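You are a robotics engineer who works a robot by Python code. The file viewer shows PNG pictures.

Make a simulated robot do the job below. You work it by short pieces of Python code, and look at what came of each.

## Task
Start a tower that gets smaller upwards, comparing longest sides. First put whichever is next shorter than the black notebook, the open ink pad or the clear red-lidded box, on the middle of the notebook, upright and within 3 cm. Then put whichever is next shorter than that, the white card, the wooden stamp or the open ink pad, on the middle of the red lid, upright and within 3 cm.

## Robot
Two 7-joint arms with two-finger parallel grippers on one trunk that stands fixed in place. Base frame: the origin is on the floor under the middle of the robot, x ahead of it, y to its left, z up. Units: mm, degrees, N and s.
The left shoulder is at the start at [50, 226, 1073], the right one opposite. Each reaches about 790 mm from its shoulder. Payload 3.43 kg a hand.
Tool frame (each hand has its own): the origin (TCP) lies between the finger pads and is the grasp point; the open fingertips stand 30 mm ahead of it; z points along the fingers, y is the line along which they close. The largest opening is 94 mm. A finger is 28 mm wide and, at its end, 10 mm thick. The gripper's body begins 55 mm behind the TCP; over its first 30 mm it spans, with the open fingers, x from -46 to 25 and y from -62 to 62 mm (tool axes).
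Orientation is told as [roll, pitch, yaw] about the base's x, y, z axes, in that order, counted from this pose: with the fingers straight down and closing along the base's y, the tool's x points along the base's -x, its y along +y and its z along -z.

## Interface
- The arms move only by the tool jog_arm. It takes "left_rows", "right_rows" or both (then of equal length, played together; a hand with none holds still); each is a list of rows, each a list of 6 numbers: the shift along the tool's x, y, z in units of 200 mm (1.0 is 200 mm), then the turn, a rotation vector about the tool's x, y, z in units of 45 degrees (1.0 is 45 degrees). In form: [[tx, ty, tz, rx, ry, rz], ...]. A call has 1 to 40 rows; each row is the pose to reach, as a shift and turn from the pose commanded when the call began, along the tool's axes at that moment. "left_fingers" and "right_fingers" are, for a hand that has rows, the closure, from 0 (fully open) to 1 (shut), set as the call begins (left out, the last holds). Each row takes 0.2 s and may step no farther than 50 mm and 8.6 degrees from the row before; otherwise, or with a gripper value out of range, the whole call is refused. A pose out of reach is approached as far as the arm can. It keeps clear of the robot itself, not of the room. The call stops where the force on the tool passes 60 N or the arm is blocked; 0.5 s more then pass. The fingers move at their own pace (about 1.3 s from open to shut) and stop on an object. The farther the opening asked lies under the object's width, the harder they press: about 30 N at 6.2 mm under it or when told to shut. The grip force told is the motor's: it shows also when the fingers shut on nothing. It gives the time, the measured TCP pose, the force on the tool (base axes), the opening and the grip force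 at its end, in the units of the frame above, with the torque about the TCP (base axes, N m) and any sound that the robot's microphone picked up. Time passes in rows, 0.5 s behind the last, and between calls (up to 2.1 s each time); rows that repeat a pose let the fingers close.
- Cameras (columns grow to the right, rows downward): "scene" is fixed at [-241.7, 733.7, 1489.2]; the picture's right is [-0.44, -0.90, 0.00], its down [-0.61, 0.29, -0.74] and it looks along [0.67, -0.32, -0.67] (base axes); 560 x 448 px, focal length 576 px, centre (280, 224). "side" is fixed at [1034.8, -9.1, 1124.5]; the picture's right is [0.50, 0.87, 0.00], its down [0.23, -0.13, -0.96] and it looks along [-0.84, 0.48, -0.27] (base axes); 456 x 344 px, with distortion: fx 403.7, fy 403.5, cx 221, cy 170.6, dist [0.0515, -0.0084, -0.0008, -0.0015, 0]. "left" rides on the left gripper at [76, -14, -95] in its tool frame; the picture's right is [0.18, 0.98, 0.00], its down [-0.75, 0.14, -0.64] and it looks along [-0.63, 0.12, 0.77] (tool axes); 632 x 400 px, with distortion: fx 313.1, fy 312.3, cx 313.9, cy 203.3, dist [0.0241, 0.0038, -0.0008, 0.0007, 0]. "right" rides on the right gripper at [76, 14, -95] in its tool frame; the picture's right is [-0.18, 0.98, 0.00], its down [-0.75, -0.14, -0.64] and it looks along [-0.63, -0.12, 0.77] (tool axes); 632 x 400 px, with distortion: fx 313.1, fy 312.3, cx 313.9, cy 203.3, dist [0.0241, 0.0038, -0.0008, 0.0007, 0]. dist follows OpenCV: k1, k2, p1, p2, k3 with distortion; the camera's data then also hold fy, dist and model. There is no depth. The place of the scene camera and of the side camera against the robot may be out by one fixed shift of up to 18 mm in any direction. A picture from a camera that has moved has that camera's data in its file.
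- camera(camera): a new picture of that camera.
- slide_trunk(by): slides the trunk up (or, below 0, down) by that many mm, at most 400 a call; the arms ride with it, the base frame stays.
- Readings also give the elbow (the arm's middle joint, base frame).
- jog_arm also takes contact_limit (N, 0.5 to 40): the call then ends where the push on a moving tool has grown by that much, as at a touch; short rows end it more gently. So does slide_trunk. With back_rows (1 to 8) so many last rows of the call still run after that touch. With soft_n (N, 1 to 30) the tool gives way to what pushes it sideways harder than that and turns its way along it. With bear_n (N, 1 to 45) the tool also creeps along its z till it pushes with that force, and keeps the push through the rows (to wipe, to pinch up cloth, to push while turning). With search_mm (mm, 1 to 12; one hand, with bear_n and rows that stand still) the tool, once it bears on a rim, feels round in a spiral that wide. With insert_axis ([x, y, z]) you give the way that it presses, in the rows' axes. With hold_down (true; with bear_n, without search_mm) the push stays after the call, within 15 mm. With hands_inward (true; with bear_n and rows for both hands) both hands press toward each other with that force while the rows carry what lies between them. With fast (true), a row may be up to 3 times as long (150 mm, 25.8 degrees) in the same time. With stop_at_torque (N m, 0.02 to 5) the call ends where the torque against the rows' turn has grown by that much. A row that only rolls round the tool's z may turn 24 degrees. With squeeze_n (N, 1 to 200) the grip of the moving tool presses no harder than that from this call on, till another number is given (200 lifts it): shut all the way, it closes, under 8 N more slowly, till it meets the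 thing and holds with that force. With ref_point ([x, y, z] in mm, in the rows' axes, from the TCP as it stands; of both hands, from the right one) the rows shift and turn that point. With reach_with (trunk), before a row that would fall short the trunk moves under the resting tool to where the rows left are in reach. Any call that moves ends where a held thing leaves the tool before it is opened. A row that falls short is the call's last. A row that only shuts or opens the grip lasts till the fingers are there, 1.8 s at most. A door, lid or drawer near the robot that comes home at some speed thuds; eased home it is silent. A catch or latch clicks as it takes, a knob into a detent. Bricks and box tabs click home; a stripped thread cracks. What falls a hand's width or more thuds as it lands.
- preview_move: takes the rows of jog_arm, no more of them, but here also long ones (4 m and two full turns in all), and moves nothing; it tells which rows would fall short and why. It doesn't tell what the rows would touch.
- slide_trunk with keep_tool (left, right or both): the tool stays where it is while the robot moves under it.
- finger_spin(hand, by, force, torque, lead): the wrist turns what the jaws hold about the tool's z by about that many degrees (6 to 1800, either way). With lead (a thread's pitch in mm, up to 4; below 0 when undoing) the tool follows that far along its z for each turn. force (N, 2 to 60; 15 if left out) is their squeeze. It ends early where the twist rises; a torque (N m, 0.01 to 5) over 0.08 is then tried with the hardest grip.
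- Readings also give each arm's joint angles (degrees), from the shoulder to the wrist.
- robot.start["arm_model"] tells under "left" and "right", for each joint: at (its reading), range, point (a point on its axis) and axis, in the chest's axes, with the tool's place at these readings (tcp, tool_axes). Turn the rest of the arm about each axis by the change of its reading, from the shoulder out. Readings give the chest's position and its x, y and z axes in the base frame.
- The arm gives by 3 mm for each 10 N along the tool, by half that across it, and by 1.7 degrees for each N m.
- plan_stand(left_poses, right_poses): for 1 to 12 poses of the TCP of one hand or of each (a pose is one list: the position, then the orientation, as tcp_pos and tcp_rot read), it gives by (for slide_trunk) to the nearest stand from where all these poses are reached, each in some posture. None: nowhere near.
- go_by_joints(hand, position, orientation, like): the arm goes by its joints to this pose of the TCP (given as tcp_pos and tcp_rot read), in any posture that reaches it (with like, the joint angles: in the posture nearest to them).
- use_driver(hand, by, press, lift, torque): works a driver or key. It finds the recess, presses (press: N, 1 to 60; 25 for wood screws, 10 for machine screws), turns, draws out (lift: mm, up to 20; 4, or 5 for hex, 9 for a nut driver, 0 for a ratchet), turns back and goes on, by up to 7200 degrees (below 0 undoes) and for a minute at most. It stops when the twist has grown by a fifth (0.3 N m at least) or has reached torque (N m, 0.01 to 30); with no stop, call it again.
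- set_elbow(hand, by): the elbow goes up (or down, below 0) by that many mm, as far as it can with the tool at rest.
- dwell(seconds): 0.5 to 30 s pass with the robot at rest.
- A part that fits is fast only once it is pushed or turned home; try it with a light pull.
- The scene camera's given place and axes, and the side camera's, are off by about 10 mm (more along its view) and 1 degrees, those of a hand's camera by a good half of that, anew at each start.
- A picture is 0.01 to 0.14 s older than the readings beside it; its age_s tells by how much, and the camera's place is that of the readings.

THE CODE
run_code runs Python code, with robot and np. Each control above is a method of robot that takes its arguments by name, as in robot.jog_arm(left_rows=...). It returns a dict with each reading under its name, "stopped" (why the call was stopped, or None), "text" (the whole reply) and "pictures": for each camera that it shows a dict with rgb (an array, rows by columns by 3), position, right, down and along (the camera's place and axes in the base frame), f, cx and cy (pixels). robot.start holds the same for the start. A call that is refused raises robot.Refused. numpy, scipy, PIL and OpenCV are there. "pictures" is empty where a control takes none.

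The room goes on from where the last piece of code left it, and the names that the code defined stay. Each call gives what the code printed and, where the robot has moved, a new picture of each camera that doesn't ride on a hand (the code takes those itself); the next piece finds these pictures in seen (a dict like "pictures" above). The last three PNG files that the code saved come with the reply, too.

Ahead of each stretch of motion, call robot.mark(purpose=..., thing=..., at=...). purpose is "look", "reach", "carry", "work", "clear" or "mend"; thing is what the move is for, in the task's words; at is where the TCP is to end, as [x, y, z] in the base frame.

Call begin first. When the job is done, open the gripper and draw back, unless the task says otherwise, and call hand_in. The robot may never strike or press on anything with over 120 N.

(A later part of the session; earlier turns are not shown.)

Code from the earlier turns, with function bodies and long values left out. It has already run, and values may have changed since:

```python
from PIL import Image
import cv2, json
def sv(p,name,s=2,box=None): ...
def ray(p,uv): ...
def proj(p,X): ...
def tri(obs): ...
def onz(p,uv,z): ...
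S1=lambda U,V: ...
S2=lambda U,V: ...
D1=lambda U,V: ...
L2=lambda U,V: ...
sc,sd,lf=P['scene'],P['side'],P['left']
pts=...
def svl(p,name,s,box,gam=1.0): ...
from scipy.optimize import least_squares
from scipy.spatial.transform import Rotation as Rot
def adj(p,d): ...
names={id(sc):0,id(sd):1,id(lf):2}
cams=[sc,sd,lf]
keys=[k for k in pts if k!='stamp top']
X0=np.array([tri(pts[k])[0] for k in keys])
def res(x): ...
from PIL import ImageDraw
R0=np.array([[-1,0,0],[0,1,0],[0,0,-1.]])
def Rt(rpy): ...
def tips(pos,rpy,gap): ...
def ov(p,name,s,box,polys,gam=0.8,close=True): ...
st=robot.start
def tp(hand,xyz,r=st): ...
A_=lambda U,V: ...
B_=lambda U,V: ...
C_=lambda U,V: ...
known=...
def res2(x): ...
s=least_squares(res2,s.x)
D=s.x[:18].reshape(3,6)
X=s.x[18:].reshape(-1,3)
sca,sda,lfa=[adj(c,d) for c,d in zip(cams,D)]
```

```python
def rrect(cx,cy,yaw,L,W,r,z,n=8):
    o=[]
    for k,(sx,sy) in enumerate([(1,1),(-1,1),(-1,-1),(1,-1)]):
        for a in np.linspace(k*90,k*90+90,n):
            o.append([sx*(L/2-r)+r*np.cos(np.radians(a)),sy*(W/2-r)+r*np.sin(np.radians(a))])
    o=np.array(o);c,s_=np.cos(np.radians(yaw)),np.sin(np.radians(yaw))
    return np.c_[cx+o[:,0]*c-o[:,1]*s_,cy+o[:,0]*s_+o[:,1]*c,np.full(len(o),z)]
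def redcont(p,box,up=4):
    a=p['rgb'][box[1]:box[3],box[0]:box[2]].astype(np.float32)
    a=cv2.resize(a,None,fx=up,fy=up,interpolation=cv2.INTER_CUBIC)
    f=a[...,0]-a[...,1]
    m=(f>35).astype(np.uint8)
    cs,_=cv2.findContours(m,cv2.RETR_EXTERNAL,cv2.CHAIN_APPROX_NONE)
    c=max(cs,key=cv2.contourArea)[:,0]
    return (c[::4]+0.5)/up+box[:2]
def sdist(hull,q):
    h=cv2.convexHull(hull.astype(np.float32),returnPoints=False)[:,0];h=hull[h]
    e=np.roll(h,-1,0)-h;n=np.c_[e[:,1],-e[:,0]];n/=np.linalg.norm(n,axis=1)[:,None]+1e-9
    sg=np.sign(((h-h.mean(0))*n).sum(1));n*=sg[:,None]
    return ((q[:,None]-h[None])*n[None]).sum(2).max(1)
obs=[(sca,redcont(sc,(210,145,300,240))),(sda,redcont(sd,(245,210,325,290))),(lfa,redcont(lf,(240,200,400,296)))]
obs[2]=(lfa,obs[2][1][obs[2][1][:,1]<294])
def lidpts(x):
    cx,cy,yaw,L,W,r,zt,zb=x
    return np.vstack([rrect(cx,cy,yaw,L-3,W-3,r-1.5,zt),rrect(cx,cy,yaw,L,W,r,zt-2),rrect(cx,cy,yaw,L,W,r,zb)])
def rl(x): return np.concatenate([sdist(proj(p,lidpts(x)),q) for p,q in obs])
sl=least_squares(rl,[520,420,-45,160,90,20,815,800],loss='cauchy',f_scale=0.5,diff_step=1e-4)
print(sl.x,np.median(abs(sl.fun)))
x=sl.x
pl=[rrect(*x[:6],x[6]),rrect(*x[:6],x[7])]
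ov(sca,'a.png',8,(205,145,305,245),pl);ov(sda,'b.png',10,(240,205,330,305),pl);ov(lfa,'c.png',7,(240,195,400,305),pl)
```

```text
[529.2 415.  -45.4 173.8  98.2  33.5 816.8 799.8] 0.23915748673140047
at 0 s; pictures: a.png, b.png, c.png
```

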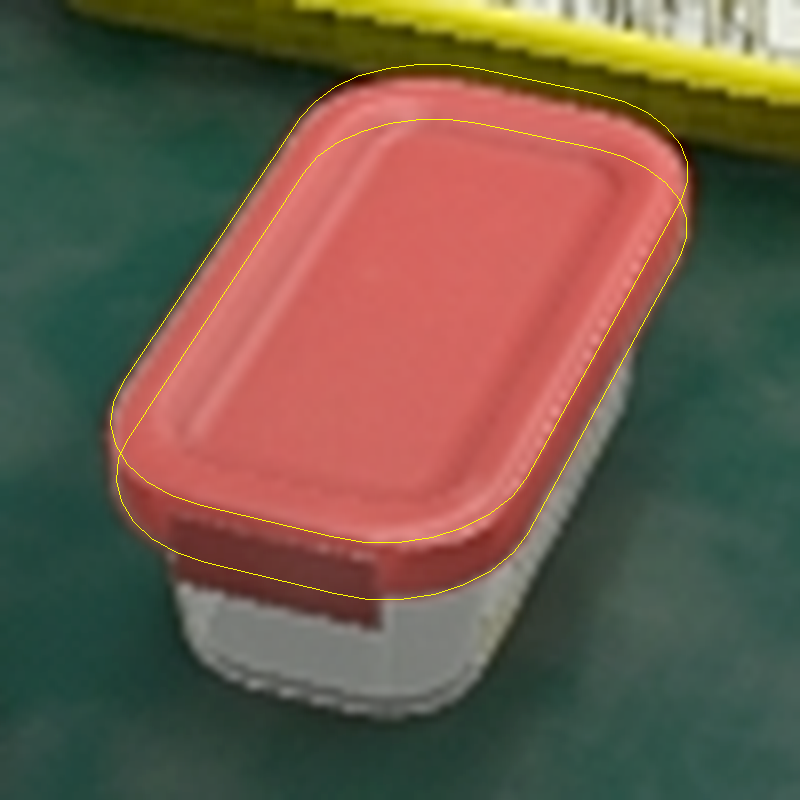

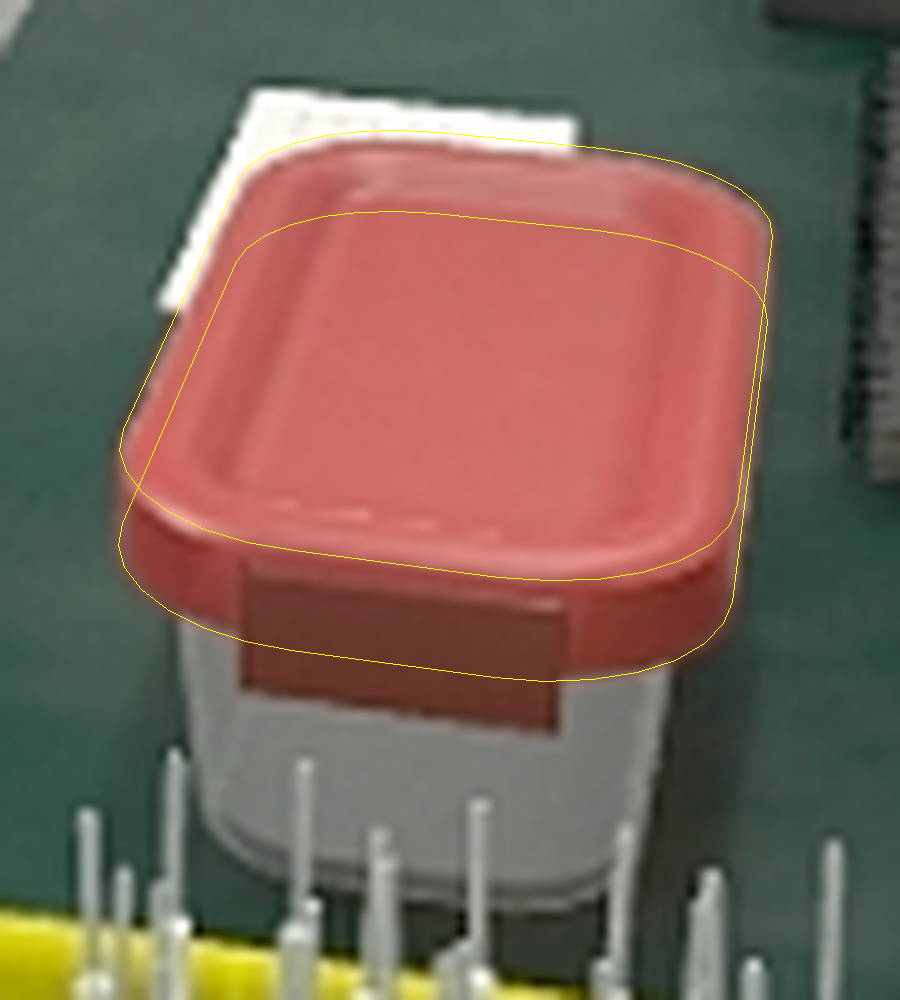

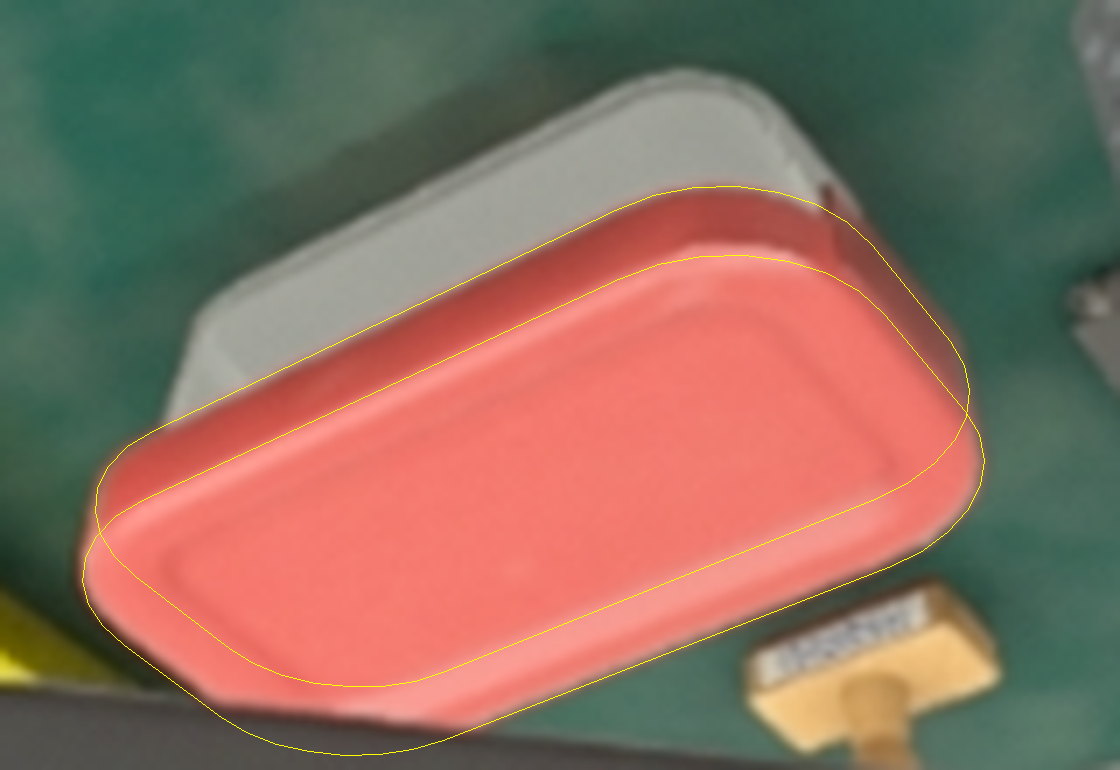

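```python
lid=sl.x.copy()
Aa=lambda U,V:(205+U/8,145+V/8); Bb=lambda U,V:(240+U/10,205+V/10); Cc=lambda U,V:(240+U/7,195+V/7)
bo=[(sca,np.array([Aa(*q) for q in[(176,595),(186,640),(205,668),(250,690),(320,709),(390,717),(440,709),(475,682),(520,600),(570,510),(615,430),(630,395),(633,360)]])),
(sda,np.array([Bb(*q) for q in[(180,630),(188,720),(198,800),(225,850),(280,885),(420,903),(520,910),(590,897),(640,850),(655,760),(668,675)]])),
(lfa,np.array([Cc(*q) for q in[(165,415),(180,365),(197,318),(225,290),(400,197),(560,113),(640,76),(690,68),(745,80),(790,120),(830,172)]]))]
def bodypts(x):
    dx,dy,Lb,Wb,rb,t=x
    c=(lid[0]+dx,lid[1]+dy,lid[2])
    return np.vstack([rrect(*c,Lb,Wb,rb,751),rrect(*c,Lb+2*t,Wb+2*t,rb+t,801)])
sb=least_squares(lambda x:np.r_[np.concatenate([sdist(proj(p,bodypts(x)),q) for p,q in bo]),x[:2]/1.],[0.1,0.1,150,72,20,4],diff_step=1e-3)
print(sb.x,sb.fun)
# ink pad
a_=lambda U,V:(25+U/9,305+V/9); b_=lambda U,V:(305+U/12,175+V/12)
for k,o in {'base near -y':[(sca,a_(1160,268)),(sda,b_(135,325)),(lfa,L2(1432,275))],'base near +y':[(sca,a_(828,815)),(sda,b_(158,168))],'base far -y':[(sca,a_(800,160)),(sda,b_(497,355))],'base far +y':[(sca,a_(432,683)),(sda,b_(492,187))],
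 'base bottom near -y':[(sca,a_(1166,325)),(sda,b_(138,388)),(lfa,L2(1398,268))],
 'lid far -y':[(sca,a_(445,76)),(sda,b_(872,420)),(lfa,L2(1464,584))],'lid far +y':[(sca,a_(53,580)),(sda,b_(830,242))]}.items(): print(k,*tri(o))
print(onz(sca,a_(830,858),751))
```

```text
[  0.2   0.2 146.2  73.   21.6   4.7] [ 0.4  0.4  0.5  0.9  1.1  0.4  0.5  0.1 -0.   0.1  0.3  0.1 -0.2 -0.1
 -0.1 -0.4 -0.2  0.8  0.4 -0.3 -0.6 -0.1 -0.1 -0.1  0.2  0.1 -0.3 -0.5
  0.   0.5  0.2 -0.2 -0.6 -0.7 -0.9  0.2  0.2]
base near -y [311.4 684.6 763.4] [2.6, 0.4, 2.9]
base near +y [235.9 761.5 763.9] [0.4, 0.4]
base far -y [364.1 734.7 763.9] [0.3, 0.3]
base far +y [286.9 813.1 764.7] [0.6, 0.6]
base bottom near -y [313.2 685.9 749.5] [0.4, 0.4, 0.1]
lid far -y [414.9 786.9 756.8] [0.6, 0.3, 0.7]
lid far +y [337.8 865.2 757.7] [0.0, 0.0]
[237.2 763.8 751. ]
at 0 s; pictures: none, as the robot has not moved
```

```python
am=st['arm_model']['left']
def fk(q,chest=np.array([0.8,-0.3,1072.])):
    T=np.eye(4);pts_=[]
    for i in range(7):
        a=np.array(am['axis'][i]);p=np.array(am['point'][i])
        pts_.append(T[:3,:3]@p+T[:3,3]+chest)
        R=Rot.from_rotvec(a/np.linalg.norm(a)*np.radians(q[i]-am['at'][i])).as_matrix()
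        M=np.eye(4);M[:3,:3]=R;M[:3,3]=p-R@p;T=T@M
    return T[:3,:3]@am['tcp']+T[:3,3]+chest, T[:3,:3]@np.array(am['tool_axes']).T, np.array(pts_)
def Rside(th,p):
    h=np.array([np.cos(np.radians(th)),np.sin(np.radians(th)),0]);u=np.array([0,0,1.])
    z=np.cos(np.radians(p))*h-np.sin(np.radians(p))*u;x=np.sin(np.radians(p))*h+np.cos(np.radians(p))*u
    return np.c_[x,np.cross(z,x),z]
def rpy(R): return Rot.from_matrix(R@R0.T).as_euler('xyz',degrees=True)
lo,hi=np.array(am['range']).T
def iks(pos,R,n=60,chest=np.array([0.8,-0.3,1072.]),seed=0):
    rng=np.random.default_rng(seed);out=[]
    for k in range(n):
        def f(q):
            p,Rq,_=fk(q,chest);return np.r_[p-pos,200*Rot.from_matrix(Rq@R.T).as_rotvec()]
        s=least_squares(f,rng.uniform(lo*.9+hi*.1,hi*.9+lo*.1),bounds=(lo,hi),max_nfev=60)
        if s.cost<0.5: out.append(s.x)
    return out
hb=np.array([np.cos(np.radians(-45.4)),np.sin(np.radians(-45.4)),0])
G=np.array([lid[0],lid[1],778.5])-hb*(87-24)
print(G,rpy(Rside(-45.4,20)))
so=iks(G,Rside(-45.4,20),50)
for q in sorted(so,key=lambda q:(q[5]>0,q[2])): print(q,fk(q)[2][3])
```

```text
[485.  459.9 778.5] [  0.   70.  134.6]
[  81.3   71.8 -130.5   64.2 -152.   -56.    49.5] [ 156.8  509.3 1042.7]
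[  78.3   72.5 -125.8   64.2 -154.6  -55.4   50.8] [ 152.9  510.3 1039.1]
[  67.9   74.1 -110.3   64.2 -162.4  -54.1   54.8] [ 141.8  512.5 1027.6]
[  67.6   74.2 -109.8   64.2 -162.6  -54.1   54.9] [ 141.5  512.5 1027.3]
[  67.1   74.2 -109.1   64.3 -162.9  -54.1   55.1] [ 141.1  512.6 1026.8]
[ 21.2  70.4 -42.1  64.3 163.6 -54.   73. ] [106.  507.1 970.7]
[ 19.8  69.9 -39.5  64.3 162.  -54.2  73.9] [104.8 506.2 967.6]
[ 19.5  69.7 -38.9  64.3 161.5 -54.3  74.1] [104.5 506.  966.8]
[  8.2  58.4  -8.6  64.3 134.8 -61.   86.9] [ 93.4 482.7 914.9]
[ 20.8  26.1  41.3  64.3  74.7 -94.6  95.7] [159.8 370.9 827.8]
[  29.9   18.7   56.2   64.2   55.7 -105.1   90.8] [201.4 338.5 832.8]
[  34.6   16.1   63.3   64.2   46.2 -109.2   87.3] [221.4 326.7 841. ]
[ 90.3  31.1 146.8  63.9 -73.2 -95.5  33.1] [ 305.3  391.8 1056.6]
[  90.5   68.5 -146.4   64.4   37.6   58.4 -134.9] [ 172.7  503.9 1056.4]
[  82.1   71.6 -131.7   64.2   28.6   56.1 -130.8] [ 157.9  508.9 1043.7]
[  47.2   74.7  -81.3   64.2    4.5   53.  -118.2] [ 125.7  513.2 1006.9]
[  42.8   74.4  -75.    64.2    1.6   53.  -116.6] [ 122.5  512.9 1002.1]
[  38.6   74.1  -69.1   64.2   -1.2   53.  -115.1] [119.5 512.4 997.4]
[  29.8   72.8  -56.    64.2   -7.9   53.2 -111.5] [113.1 510.6 985.8]
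[  29.3   72.7  -55.3   64.2   -8.4   53.2 -111.3] [112.7 510.5 985.1]
[  20.7   70.2  -41.2   64.3  -17.    54.  -106.7] [105.6 506.8 969.7]
[  19.3   69.6  -38.5   64.3  -18.8   54.3 -105.7] [104.3 505.8 966.3]
[  14.1   66.7  -27.9   64.3  -26.8   55.7 -101.6] [ 99.2 500.6 951.3]
[ 11.3  64.1 -20.7  64.3 -33.1  57.2 -98.6] [ 96.3 495.5 939.1]
[  9.7  61.9 -15.6  64.3 -38.   58.6 -96.3] [ 94.6 490.8 929.5]
[  8.6  59.8 -11.1  64.3 -42.6  60.  -94.3] [ 93.6 485.8 920.3]
[  8.3  58.8  -9.2  64.3 -44.6  60.7 -93.4] [ 93.4 483.5 916.2]
[  8.4  47.   10.1  64.3 -66.8  70.8 -85.9] [100.3 449.8 872.3]
[  9.1  44.9  13.1  64.3 -70.6  72.9 -85. ] [103.5 442.9 865.6]
[  9.4  43.8  14.6  64.3 -72.4  73.9 -84.7] [105.2 439.4 862.4]
[ 15.3  32.8  30.6  64.3 -92.1  86.2 -83. ] [133.3 398.3 835.4]
[  36.8   15.2   66.4   64.2 -138.   110.8  -94.5] [229.9 322.5 845.8]
[  86.8   26.7  139.6   64.3  115.8  100.6 -145. ] [ 315.3  373.2 1041.9]
[  90.2   30.5  145.9   64.5  107.8   95.9 -146.9] [ 307.1  389.  1056.6]
at 0 s; pictures: none, as the robot has not moved
```

```python
for q4 in (2,5,10,15,20,25,30,40):
    q=np.array(am['at']);q[3]=q4;pp=fk(q)[2];print(q4,np.linalg.norm(pp[5]-pp[1]).round(1),end='; ')
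print()
NB=np.array([488.,658.5])
def ps(pos,R):
    r=robot.plan_stand(left_poses=[list(map(float,pos))+list(map(float,rpy(R)))]);return r['text']
for th in(-45,-30,-20,-10,0,20,45):
    h=np.array([np.cos(np.radians(th)),np.sin(np.radians(th)),0]);R=Rside(th,20)
    T=np.r_[NB,787.5]-63*h
    w=T-190*R[:,2];w2=T-260*R[:,2]
    print(th,T,np.linalg.norm(w-[50.8,225.3,1072]).round(),np.linalg.norm(w2-[50.8,225.3,1072]).round(),ps(T,R))
Rp=Rside(-45,90)
for T in([299.6,748.5,783],[299.6,748.5,880],[473,643.5,858],[468,638.5,858],[473,643.5,900]):
    print(T,np.linalg.norm(np.array(T)+[0,0,190]-[50.8,225.3,1072]).round(),ps(T,Rp))
```

```text
2 598.5; 5 599.1; 10 599.1; 15 598.0; 20 595.8; 25 592.4; 30 587.9; 40 575.5; 
-45 [443.5 703.  787.5] 696.0 714.0 by: None
-30 [433.4 690.  787.5] 638.0 642.0 by: None
-20 [428.8 680.  787.5] 599.0 592.0 by: None
-10 [426.  669.4 787.5] 560.0 541.0 by: -100.0
0 [425.  658.5 787.5] 524.0 493.0 by: -100.0
20 [428.8 637.  787.5] 464.0 410.0 by: 0.0
45 [443.5 614.  787.5] 434.0 365.0 by: 0.0
[299.6, 748.5, 783] 588.0 by: None
[299.6, 748.5, 880] 579.0 by: None
[473, 643.5, 858] 595.0 by: None
[468, 638.5, 858] 588.0 by: None
[473, 643.5, 900] 595.0 by: None
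at 0 s; pictures: scene, side
```

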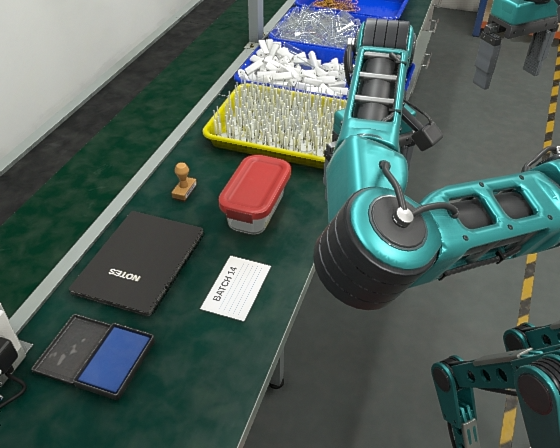

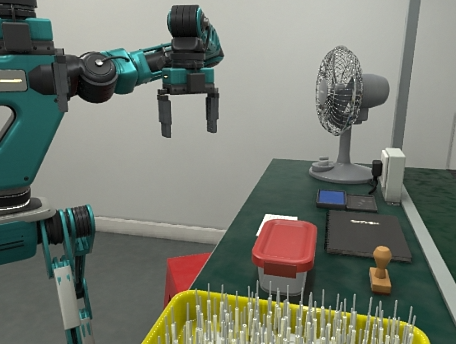

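```python
cur={'p':np.array(st['left_tcp_pos'],float),'R':Rt(st['left_tcp_rot'])}
def rows(poses,p0=None,Rz=None):
    p0=cur['p'] if p0 is None else p0;Rz=cur['R'] if Rz is None else Rz
    return [list(map(float,np.r_[Rz.T@(np.array(p)-p0)/200,np.degrees(Rot.from_matrix(Rz.T@R).as_rotvec())/45])) for p,R in poses]
Rg=Rside(-45.4,20)
pre=G-75*Rg[:,2]
def pv(poses):
    r=robot.preview_move(left_rows=rows(poses));return r['text']
print(pv([(pre,Rg),(G,Rg)]))
for th in(-10,0,10,20,45):
    h=np.array([np.cos(np.radians(th)),np.sin(np.radians(th)),0]);R=Rside(th,20)
    T=np.r_[NB,787.5]-63*h
    print(th,pv([(pre,Rg),(G,Rg),(G+[0,0,40],Rg),(T+[0,0,30],R),(T,R),(T-70*R[:,2],R)]))
for T in([299.6,748.5,783],[299.6,748.5,880],[473,643.5,858],[468,638.5,858],[460,630,858],[450,620,858]):
    print(T,pv([(np.array([330,560,900.]),Rp),(T,Rp)]))
```

```text
every row is in reach
-10 every row is in reach
0 every row is in reach
10 left hand would fall short: row 4 (row 4: joint 4 at its end (1 is at the shoulder); short by 162.0 mm and 256.0 degrees; another posture of the arm reaches the last pose; with reach_with the robot looks for a place from which the rows are in reach)
20 left hand would fall short: row 4 (row 4: the arm is stretched; short by 154.0 mm and 250.0 degrees; another posture of the arm reaches the last pose; with reach_with the robot looks for a place from which the rows are in reach)
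45 left hand would fall short: row 4, 5, 6 (row 4: the arm is stretched; short by 133.0 mm and 231.0 degrees; another posture of the arm reaches the last pose; with reach_with the robot looks for a place from which the rows are in reach)
[299.6, 748.5, 783] every row is in reach
[299.6, 748.5, 880] every row is in reach
[473, 643.5, 858] every row is in reach
[468, 638.5, 858] every row is in reach
[460, 630, 858] every row is in reach
[450, 620, 858] every row is in reach
at 0 s; pictures: scene, side
```

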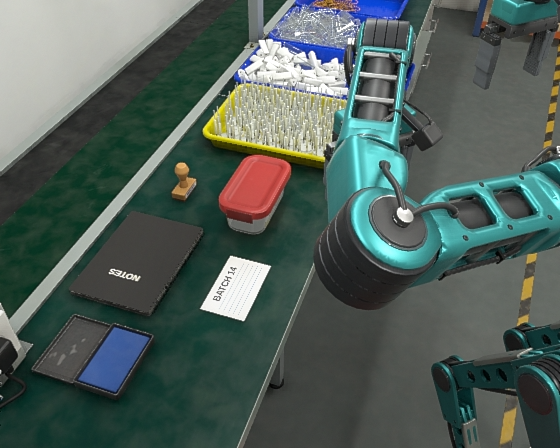

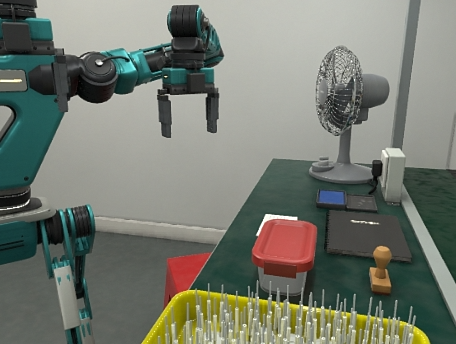

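```python
from scipy.spatial.transform import Slerp
def resample(dense,vmax=40,wmax=7.5,ramp=3,endramp=None):
    ps_=np.array([d[0] for d in dense]);Rs=Rot.from_matrix(np.array([d[1] for d in dense]))
    ds=np.maximum(np.linalg.norm(np.diff(ps_,axis=0),axis=1)/vmax,np.degrees((Rs[:-1].inv()*Rs[1:]).magnitude())/wmax)+1e-9
    S=np.r_[0,np.cumsum(ds)];er=ramp if endramp is None else endramp
    for n in range(1,200):
        k=np.arange(n);v=np.minimum(1,np.minimum((k+1)/(ramp+1),(n-k)/(er+1)))
        if v.sum()>=S[-1]:break
    t=np.minimum(np.cumsum(v)/v.sum()*S[-1],S[-1]);sl_=Slerp(S,Rs)
    return [(np.array([np.interp(a,S,ps_[:,i]) for i in range(3)]),sl_(a).as_matrix()) for a in t]
def bez(cp,t):
    cp=[np.array(c,float) for c in cp]
    while len(cp)>1: cp=[a*(1-t)+b*t for a,b in zip(cp[:-1],cp[1:])]
    return cp[0]
def handpts(p,R,gap=94):
    L=[[sx*14,sy*y,z] for sx in(-1,1) for sy in(-1,1) for y in(gap/2,gap/2+12) for z in(30,0,-30,-55)]
    L+=[[x,y,z] for x in(-25,25) for y in(-62,62) for z in(-55,-105)]+[[-46,y,z] for y in(-20,20) for z in(-55,-95)]
    return np.array(L)@R.T+p
def boxdist(X,c,yaw,zt):
    d=X[:,:2]-c;ca,sa=np.cos(np.radians(yaw)),np.sin(np.radians(yaw))
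    a=abs(d[:,0]*ca+d[:,1]*sa)-87;b=abs(-d[:,0]*sa+d[:,1]*ca)-49;z=X[:,2]-zt
    return np.linalg.norm(np.maximum(np.c_[a,b,z],0),axis=1).min()
so_=Slerp([0,1],Rot.from_matrix([cur['R'],Rg]))
dense=[]
for t in np.linspace(0,1,101):
    dense.append((bez([cur['p'],cur['p']+[30,70,-30],pre-90*Rg[:,2]+[0,0,25],pre],t),so_(min(1,t/0.93)).as_matrix()))
path=resample(dense)
def track(path,q0):
    q=np.array(q0,float);out=[]
    for p,R in path:
        qq=q.copy()
        def f(x):
            a,b,_=fk(x);return np.r_[a-p,200*Rot.from_matrix(b@R.T).as_rotvec(),0.05*(x-qq)]
        q=least_squares(f,np.clip(q,lo+1e-3,hi-1e-3),bounds=(lo,hi)).x;out.append(q)
    return out
for (p,R),q in zip(path,track(path,st['left_joint angles'])):
    H=handpts(p,R);print(p,rpy(R),'wrist',p-190*R[:,2],'low',H[:,2].min().round(),'box',boxdist(H,lid[:2],lid[2],817).round(),q.round())
print(len(path),pv(path))
```

```text
[267.7 361.8 990.9] [-1.   0.4  1.6] wrist [ 269.1  365.3 1180.9] low 960.0 box 211.0 [ 38. 105. -19. 132. 113. -96.  38.]
[270.  367.1 988.5] [-3.   1.4  4.5] wrist [ 273.9  377.4 1178.2] low 955.0 box 208.0 [ 39. 106. -22. 130. 114. -95.  38.]
[273.8 375.3 984.5] [-5.9  3.   8.7] wrist [ 280.7  396.2 1173.2] low 948.0 box 204.0 [ 39. 107. -25. 127. 116. -93.  38.]
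[279.3 386.9 978.4] [-9.6  5.5 14.3] wrist [ 289.   422.1 1164.8] low 938.0 box 197.0 [ 40. 108. -29. 123. 119. -91.  38.]
[285.5 399.1 971.5] [-13.1   8.4  19.7] wrist [ 296.3  448.5 1154.6] low 927.0 box 191.0 [ 39. 108. -33. 118. 121. -89.  38.]
[292.1 411.5 963.9] [-16.2  11.5  25. ] wrist [ 302.6  475.1 1142.6] low 917.0 box 183.0 [ 39. 108. -36. 113. 124. -87.  38.]
[299.2 424.2 955.6] [-19.1  14.9  30.2] wrist [ 307.8  501.3 1129. ] low 906.0 box 168.0 [ 38. 107. -39. 109. 127. -86.  38.]
[306.7 436.8 946.8] [-21.8  18.6  35.3] wrist [ 311.8  526.8 1114. ] low 895.0 box 151.0 [ 38. 106. -42. 104. 130. -85.  39.]
[314.7 449.3 937.5] [-24.1  22.4  40.4] wrist [ 314.8  551.3 1097.8] low 885.0 box 134.0 [ 37. 105. -44.  99. 133. -85.  40.]
[322.9 461.4 927.8] [-26.1  26.5  45.4] wrist [ 316.8  574.3 1080.5] low 874.0 box 119.0 [ 36. 103. -46.  93. 137. -84.  41.]
[331.5 472.9 917.8] [-27.8  30.7  50.4] wrist [ 317.7  595.5 1062.3] low 864.0 box 104.0 [ 35. 101. -47.  88. 140. -84.  42.]
[340.3 483.8 907.5] [-29.1  35.   55.6] wrist [ 317.8  614.5 1043.5] low 854.0 box 91.0 [ 35.  99. -49.  83. 144. -83.  43.]
[349.2 493.7 897. ] [-30.   39.3  60.9] wrist [ 317.   631.1 1024.2] low 845.0 box 82.0 [ 34.  97. -50.  79. 147. -83.  45.]
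[358.4 502.6 886.5] [-30.4  43.8  66.5] wrist [ 315.5  644.9 1004.8] low 837.0 box 74.0 [ 33.  94. -52.  74. 151. -82.  47.]
[367.6 510.2 875.9] [-30.2  48.2  72.5] wrist [313.5 655.7 985.4] low 828.0 box 66.0 [ 32.  92. -53.  70. 155. -81.  49.]
[377.  516.4 865.4] [-29.1  52.6  79.1] wrist [311.  663.3 966.2] low 821.0 box 58.0 [ 31.  90. -54.  67. 159. -80.  52.]
[386.3 521.  855. ] [-27.1  56.9  86.7] wrist [308.2 667.5 947.4] low 814.0 box 52.0 [ 30.  89. -55.  65. 163. -78.  54.]
[395.6 523.8 844.8] [-23.6  60.9  95.5] wrist [305.3 668.  929.4] low 808.0 box 47.0 [  8.  86. -32.  63. 164. -76.  59.]
[404.8 524.6 834.9] [-18.3  64.7 106.1] wrist [302.4 664.8 912.2] low 802.0 box 43.0 [ -1.  83. -21.  63. 164. -73.  64.]
[414.  523.3 825.4] [-10.4  67.8 119.1] wrist [299.7 657.7 896.1] low 797.0 box 35.0 [ -6.  80. -15.  64. 164. -69.  69.]
[420.7 520.8 818.6] [ -2.7  69.6 130.7] wrist [297.9 649.8 884.8] low 794.0 box 31.0 [ -9.  78. -11.  65. 164. -65.  72.]
[429.5 515.3 809.8] [  0.   70.  134.6] wrist [304.2 642.5 874.8] low 785.0 box 21.0 [ -5.  75. -13.  65. 162. -63.  74.]
[435.5 510.  804.2] [  0.   70.  134.6] wrist [310.1 637.2 869.1] low 780.0 box 13.0 [ -3.  74. -14.  64. 160. -63.  75.]
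23 every row is in reach
at 0 s; pictures: scene, side
```

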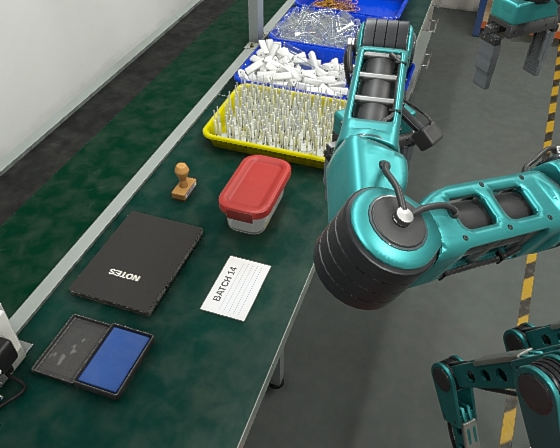

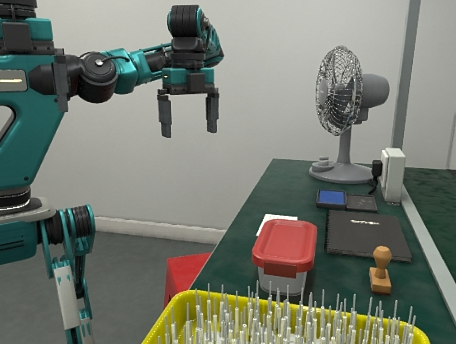

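```python
def go(path,**kw):
    r=robot.jog_arm(left_rows=rows(path),**kw)
    if r['stopped'] is None: cur['p'],cur['R']=np.array(path[-1][0],float),path[-1][1]
    else: cur['p'],cur['R']=np.array(r['left_tcp_pos'],float),Rt(r['left_tcp_rot'])
    print('\n'.join(l for l in r['text'].split('\n') if not l.startswith(('right','chest axes'))));print('stopped',r['stopped'])
    return r
robot.mark(purpose='reach',thing='the clear red-lidded box',at=[float(v) for v in pre])
r1=go(path,left_fingers=0)
h1=robot.camera(camera='left')['pictures']['left']
# carry the mount correction along with the tool
Rs0=Rt(st['left_tcp_rot'])
def handadj(p,r):
    R=Rt(r['left_tcp_rot']);M=R@Rs0.T
    return adj(p,np.r_[M@D[2,:3],M@D[2,3:]])
h1a=handadj(h1,r1)
bp=lambda x:[rrect(x[0],x[1],x[2],173.8,98.2,33.5,815),rrect(x[0],x[1],x[2],173.8,98.2,33.5,800),rrect(x[0],x[1],x[2],146.2,73,21.6,751)]
ov(h1a,'h1.png',2,(0,0,632,400),bp(lid)+tips(np.array(r1['left_tcp_pos']),r1['left_tcp_rot'],94))
```

```text
time: 5.2
left_tcp_pos: [435.5, 508.6, 804.0]
left_tcp_rot: [-0.3, 69.9, 134.2]
left_contact_force: [0.2, 0.0, 0.7]
left_moment: [-0.02, -0.01, -0.02]
left_finger_gap: 94.1
left_gripper_force: 0.1
left_joint angles: [-3.3, 72.0, -10.6, 64.7, 155.7, -63.2, 77.1]
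left_elbow: [64.9, 510.2, 975.1]
left joints allow a turn about the tool's z of: [270.0, -100.0]
trunk travel left (down, up): [-100.0, 167.0]
chest position: [0.8, -0.3, 1072.3]
stopped None
at 5 s; pictures: scene, side, h1.png
```

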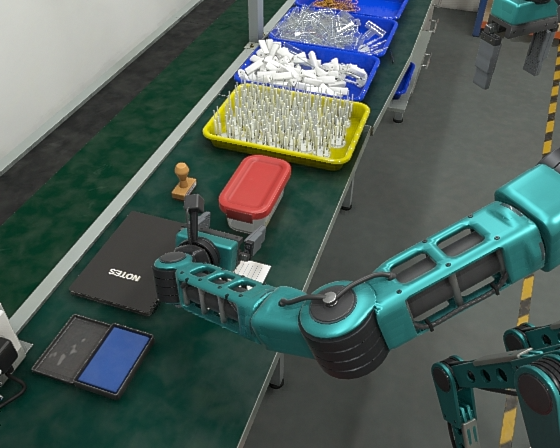

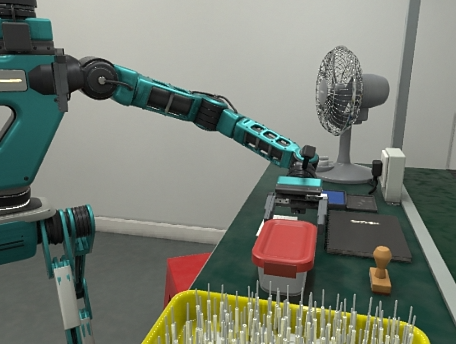

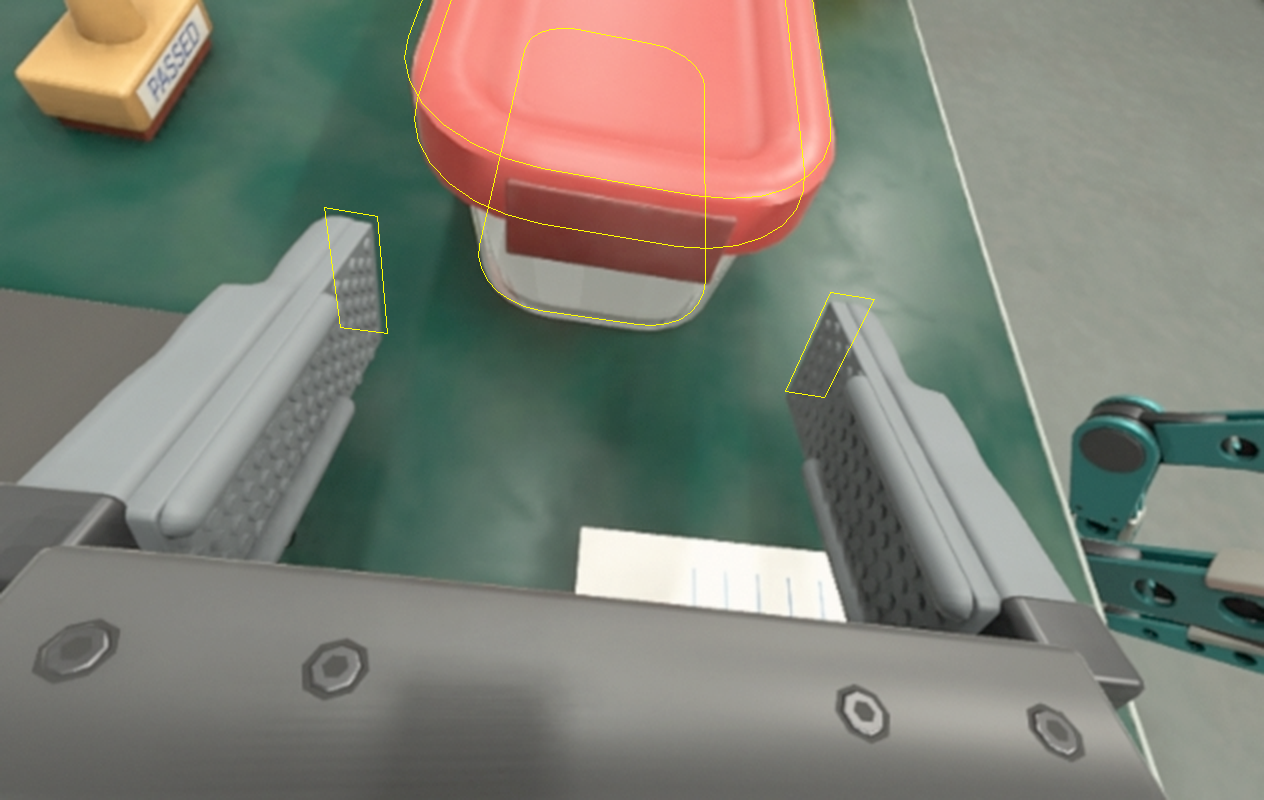

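```python
print('card',tri([(sca,S2(483,692)),(h1a,(581/2,527/2))]))
print('latch L low',tri([(sca,Aa(172,580)),(h1a,(506/2,252/2))]))
print('latch R low',tri([(sca,Aa(383,629)),(h1a,(719/2,284/2)),(lfa,Cc(828,183))]))
print('stamp low',tri([(sca,S2(208,366)),(h1a,(152/2,141/2))]))
obs2=obs+[(h1a,(lambda c:c[(c[:,1]>2)&~((c[:,0]>248)&(c[:,0]<372)&(c[:,1]>80))])(redcont(h1,(190,0,430,150))))]
def rl2(x): return np.concatenate([sdist(proj(p,lidpts(x)),q) for p,q in obs2])
s2=least_squares(rl2,lid,loss='cauchy',f_scale=0.5,diff_step=1e-4);print(s2.x)
svl(h1,'a.png',5,(190,40,440,190),1.0)
sv(seen['side'],'b.png',8,(245,140,345,305))
```

```text
card (array([428.2, 512.1, 755. ]), [0.3, 0.3])
latch L low (array([479.9, 496.2, 796.3]), [0.7, 0.7])
latch R low (array([448.8, 457.3, 792. ]), [0.7, 1.9, 1.6])
stamp low (array([624.2, 532. , 737.1]), [0.7, 0.7])
[527.8 415.2 -44.7 173.7  96.7  29.6 816.3 799.9]
at 5 s; pictures: a.png, b.png
```

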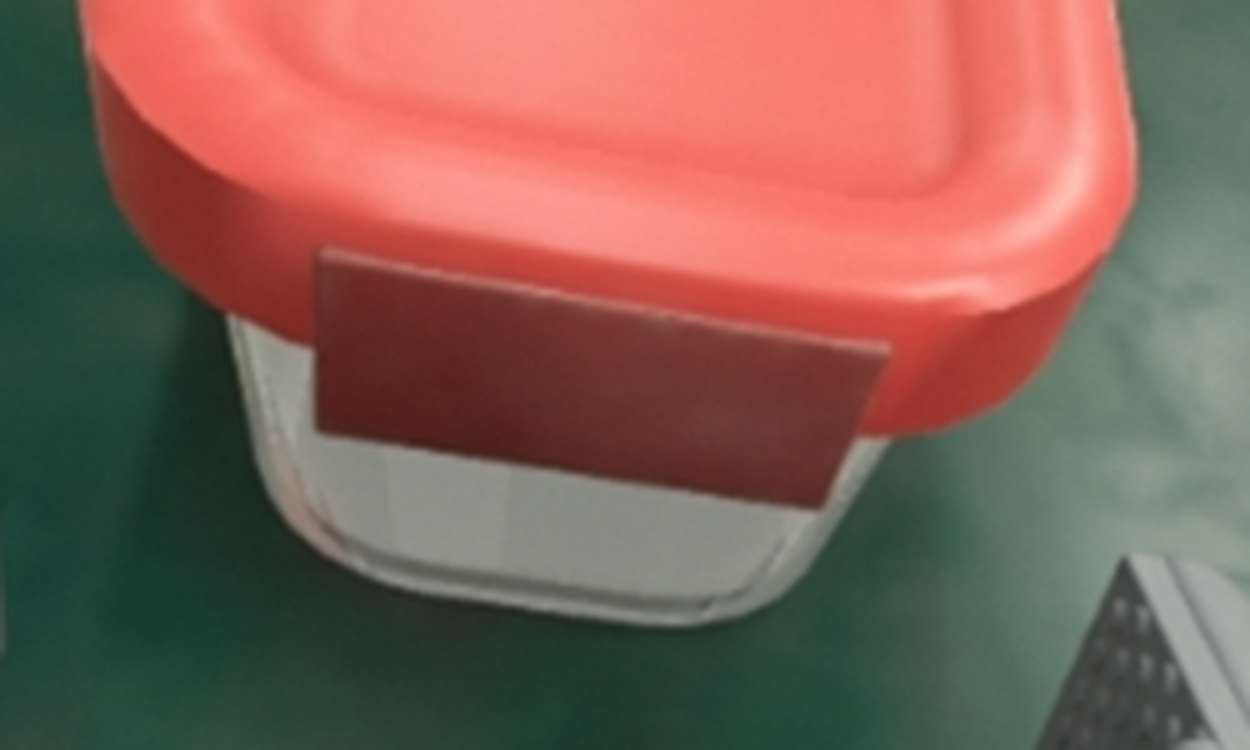

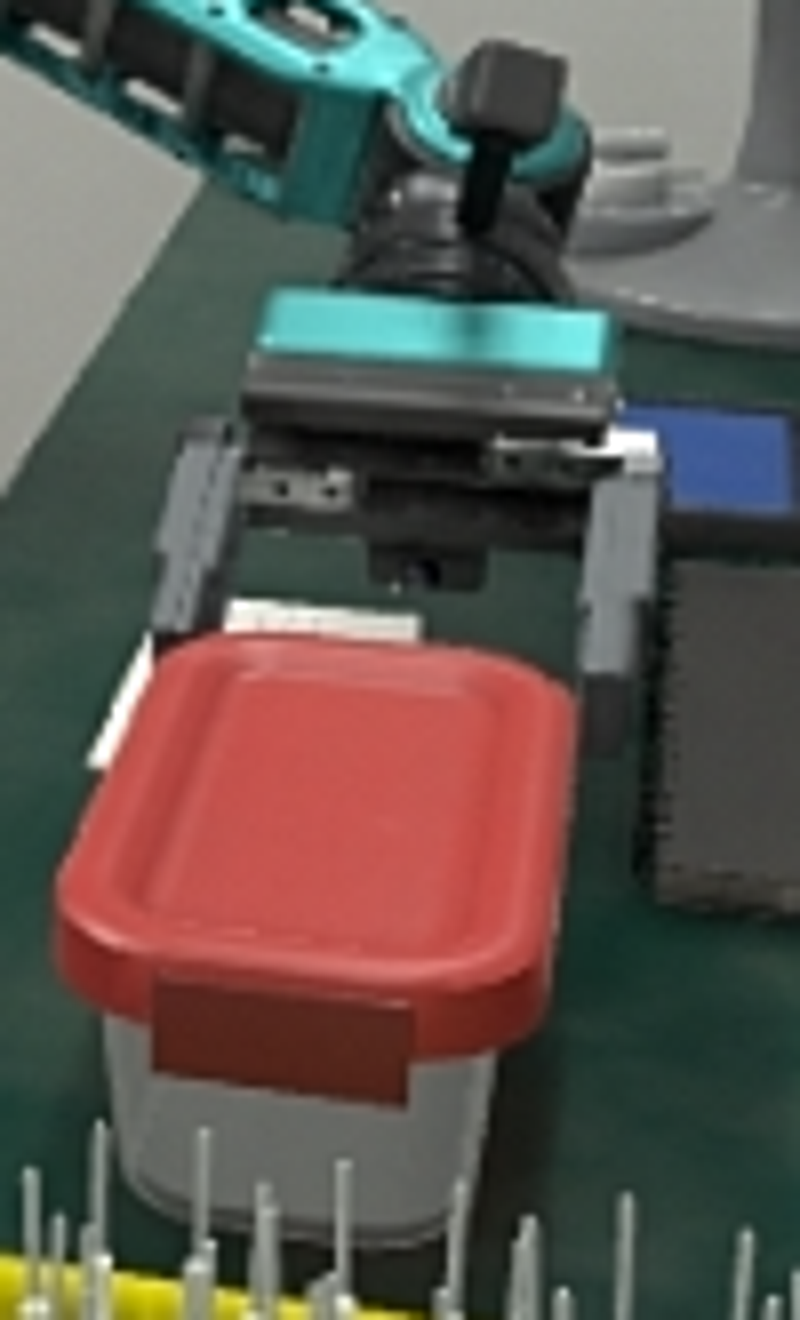

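```python
H_=lambda U,V:(190+U/5,40+V/5); E_=lambda U,V:(245+U/8,140+V/8)
views={'sc':(sc,0,None),'sd':(sd,1,None),'l0':(lf,2,Rt(st['left_tcp_rot'])),'l1':(h1,2,Rt(r1['left_tcp_rot']))}
nm={id(sc):'sc',id(sd):'sd',id(lf):'l0'}
O={k:[(nm[id(p)],uv) for p,uv in pts[k]] for k in keys}
O['card_d']=[('sc',S2(483,692)),('l1',(581/2,527/2))]
O['latchLl']=[('sc',Aa(172,580)),('l1',H_(316,430))]
O['latchRl']=[('sc',Aa(383,629)),('l1',H_(822,512)),('l0',Cc(828,183))]
O['latchLt']=[('sc',Aa(170,520)),('l1',H_(317,257))]
O['latchRt']=[('sc',Aa(378,558)),('l1',H_(890,353))]
O['stampA']=[('sc',S2(209,333)),('l1',(135/2,94/2)),('l0',Cc(945,617))]
O['stampB']=[('sc',S2(130,318)),('l1',(15/2,73/2)),('l0',Cc(1001,675)),('sd',D1(680,510))]
def camv(n,D):
    p,i,R=views[n]
    if R is None: return adj(p,D[i])
    M=R@Rs0.T;return adj(p,np.r_[M@D[2,:3],M@D[2,3:]])
kn=[(['sc','sd','l0'][i],Xk,uv,sg) for i,Xk,uv,sg in known]
kn+=[('sd',tp('left',[14,-52,30],r1),E_(605,672),1.0),('sd',tp('left',[-14,-52,30],r1),E_(603,757),1.0),('sd',tp('left',[14,52,30],r1),E_(175,633),1.0)]
def BA(O,kn,D0,cons):
    ks=list(O);X0=np.array([tri([(camv(n,D0),uv) for n,uv in O[k]])[0] for k in ks])
    def f(x):
        D=x[:18].reshape(3,6);X=dict(zip(ks,x[18:].reshape(-1,3)));C={n:camv(n,D) for n in views};r=[]
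        for k in ks:
            for n,uv in O[k]: r+=list((proj(C[n],X[k])[0]-uv)/(0.6 if n in('sc','sd','l0') else 1.2))
        for n,Xk,uv,sg in kn: r+=list((proj(C[n],Xk)[0]-uv)/sg)
        r+=list(D[0]/[9,9,9,.7,.7,.7])+list(D[1]/[9,9,9,.7,.7,.7])+list(D[2]/[5,5,5,.5,.5,.5])
        for grp,sg in cons: r+=[(X[grp[0]][2]-X[g][2])/sg for g in grp[1:]]
        return np.array(r)
    s=least_squares(f,np.r_[D0.ravel(),X0.ravel()],loss='soft_l1');return s.x[:18].reshape(3,6),dict(zip(ks,s.x[18:].reshape(-1,3))),s
cons=[(keys[:3]+['card_d'],.3),(keys[3:7],.7),(keys[7:9],.5),(keys[9:13],.5),(['latchLl','latchRl'],.3),(['latchLt','latchRt'],.3),(['stampA','stampB'],.3)]
D2,X2,s_=BA(O,kn,D,cons);print(np.round(D2,2).tolist(),s_.cost)
for k,v in X2.items():print(k,v)
obs2=[(camv(n,D2),q) for n,(p,q) in zip(['sc','sd','l0','l1'],obs2)]
s2=least_squares(rl2,lid,loss='cauchy',f_scale=0.5,diff_step=1e-4);print(s2.x)
```

```text
[[-5.03, 14.72, -1.09, -0.2, 0.65, -0.21], [-4.08, 14.56, -6.13, -0.66, 0.01, 0.38], [4.66, 5.65, -9.71, 0.23, -0.08, 0.12]] 40.46468269572355
card_a (near edge, +y) [285.1 545.4 750.6]
card_b (far,+y) [339.2 599.9 750.6]
card_c (near,-y) [375.7 455.8 750.7]
nb far +y [463.1 782.5 758.9]
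nb near +y [360.7 678.9 759.2]
nb near -y [508.1 532.1 758.7]
nb far -y [611.  638.4 759.3]
pad lid far -y [410.5 785.2 755.9]
pad lid far +y [335.8 861.7 755.9]
blue near -y [310.6 690.5 761.3]
blue far -y [354.3 734.2 761.2]
blue near +y [240.6 761.1 761.2]
blue far +y [284.9 804.6 761.3]
card_d [429.6 509.8 750.6]
latchLl [484.4 492.4 789.3]
latchRl [449.9 457.6 789.3]
latchLt [485.  491.8 808.6]
latchRt [450.8 456.4 808.6]
stampA [601.  531.7 767.3]
stampB [620.  552.3 767.3]
[527.  415.3 -45.  172.2  96.7  31.6 815.4 799. ]
at 5 s; pictures: none, as the robot has not moved
```

```python
lid=s2.x.copy()
Rg=Rside(-45.0,20);hb=np.array([np.cos(np.radians(-45)),np.sin(np.radians(-45)),0])
G=np.array([lid[0],lid[1],777.8])-hb*62
def line(p1,R1,n=40,p0=None,Ra=None):
    p0=cur['p'] if p0 is None else p0;Ra=cur['R'] if Ra is None else Ra
    s=Slerp([0,1],Rot.from_matrix([Ra,R1]));return [(p0+(np.array(p1)-p0)*t,s(t).as_matrix()) for t in np.linspace(0,1,n)]
path=resample(line(G,Rg),vmax=12,ramp=1,endramp=2)
print(G,len(path))
robot.mark(purpose='reach',thing='the clear red-lidded box',at=[float(v) for v in G])
r2=go(path,contact_limit=6)
h2=robot.camera(camera='left')['pictures']['left']
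sv(h2,'h2.png',2)
sv(robot.camera(camera='side')['pictures']['side'],'b.png',8,(235,165,345,305))
```

```text
[483.2 459.1 777.8] 8
time: 8.6
left_tcp_pos: [483.0, 456.5, 779.5]
left_tcp_rot: [-0.2, 69.8, 134.6]
left_contact_force: [0.4, 0.6, 0.6]
left_moment: [0.0, -0.01, -0.03]
left_finger_gap: 94.1
left_gripper_force: 0.0
left_joint angles: [8.4, 61.4, -13.6, 65.7, 140.3, -57.8, 85.0]
left_elbow: [89.9, 492.5, 926.0]
left joints allow a turn about the tool's z of: [270.0, -90.0]
trunk travel left (down, up): [-100.0, 167.0]
chest position: [0.4, 0.1, 1071.3]
stopped None
at 9 s; pictures: scene, side, h2.png, b.png
```

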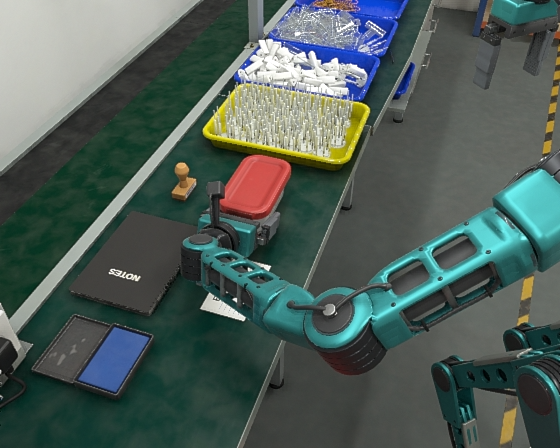

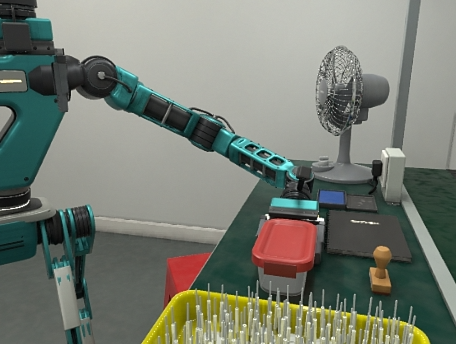

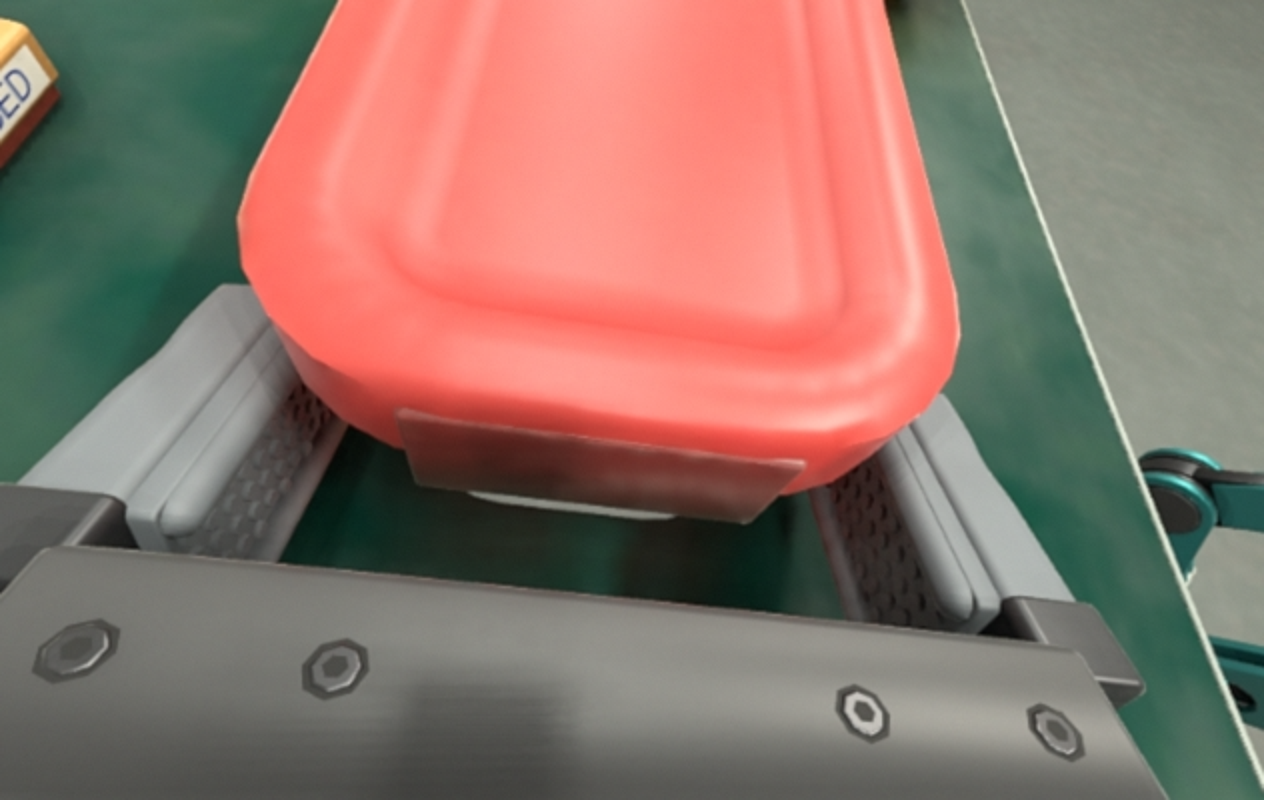

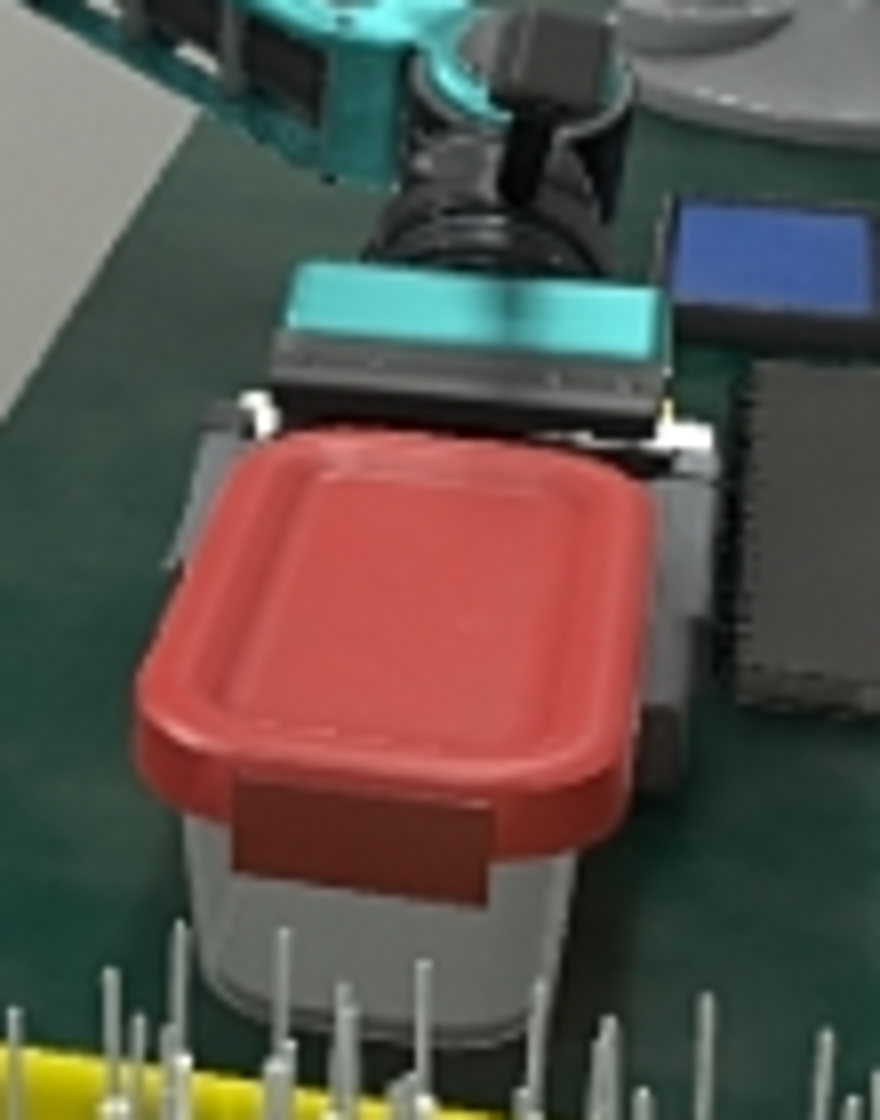

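```python
Gc=G+np.array([0.2,2.4,-1.6])
robot.mark(purpose='reach',thing='the clear red-lidded box',at=[float(v) for v in G])
r3=go([(Gc,Rg)]*4,left_fingers=1)
h3=robot.camera(camera='left')['pictures']['left']
sv(h3,'h3.png',2)
sv(robot.camera(camera='side')['pictures']['side'],'b.png',8,(235,165,345,305))
```

```text
time: 9.8
left_tcp_pos: [484.0, 459.4, 778.1]
left_tcp_rot: [-0.2, 69.8, 134.6]
left_contact_force: [-0.8, 0.5, 0.0]
left_mean force: [0.3, 0.32, 0.17]
left_moment: [0.03, 0.0, 0.03]
left_finger_gap: 78.2
left_gripper_force: 29.4
left_joint angles: [8.9, 61.1, -13.7, 64.6, 140.1, -58.6, 84.6]
left_elbow: [90.2, 489.9, 924.5]
left joints allow a turn about the tool's z of: [260.0, -100.0]
trunk travel left (down, up): [-100.0, 167.0]
chest position: [0.3, 0.1, 1071.3]
stopped None
at 10 s; pictures: scene, side, h3.png, b.png
```

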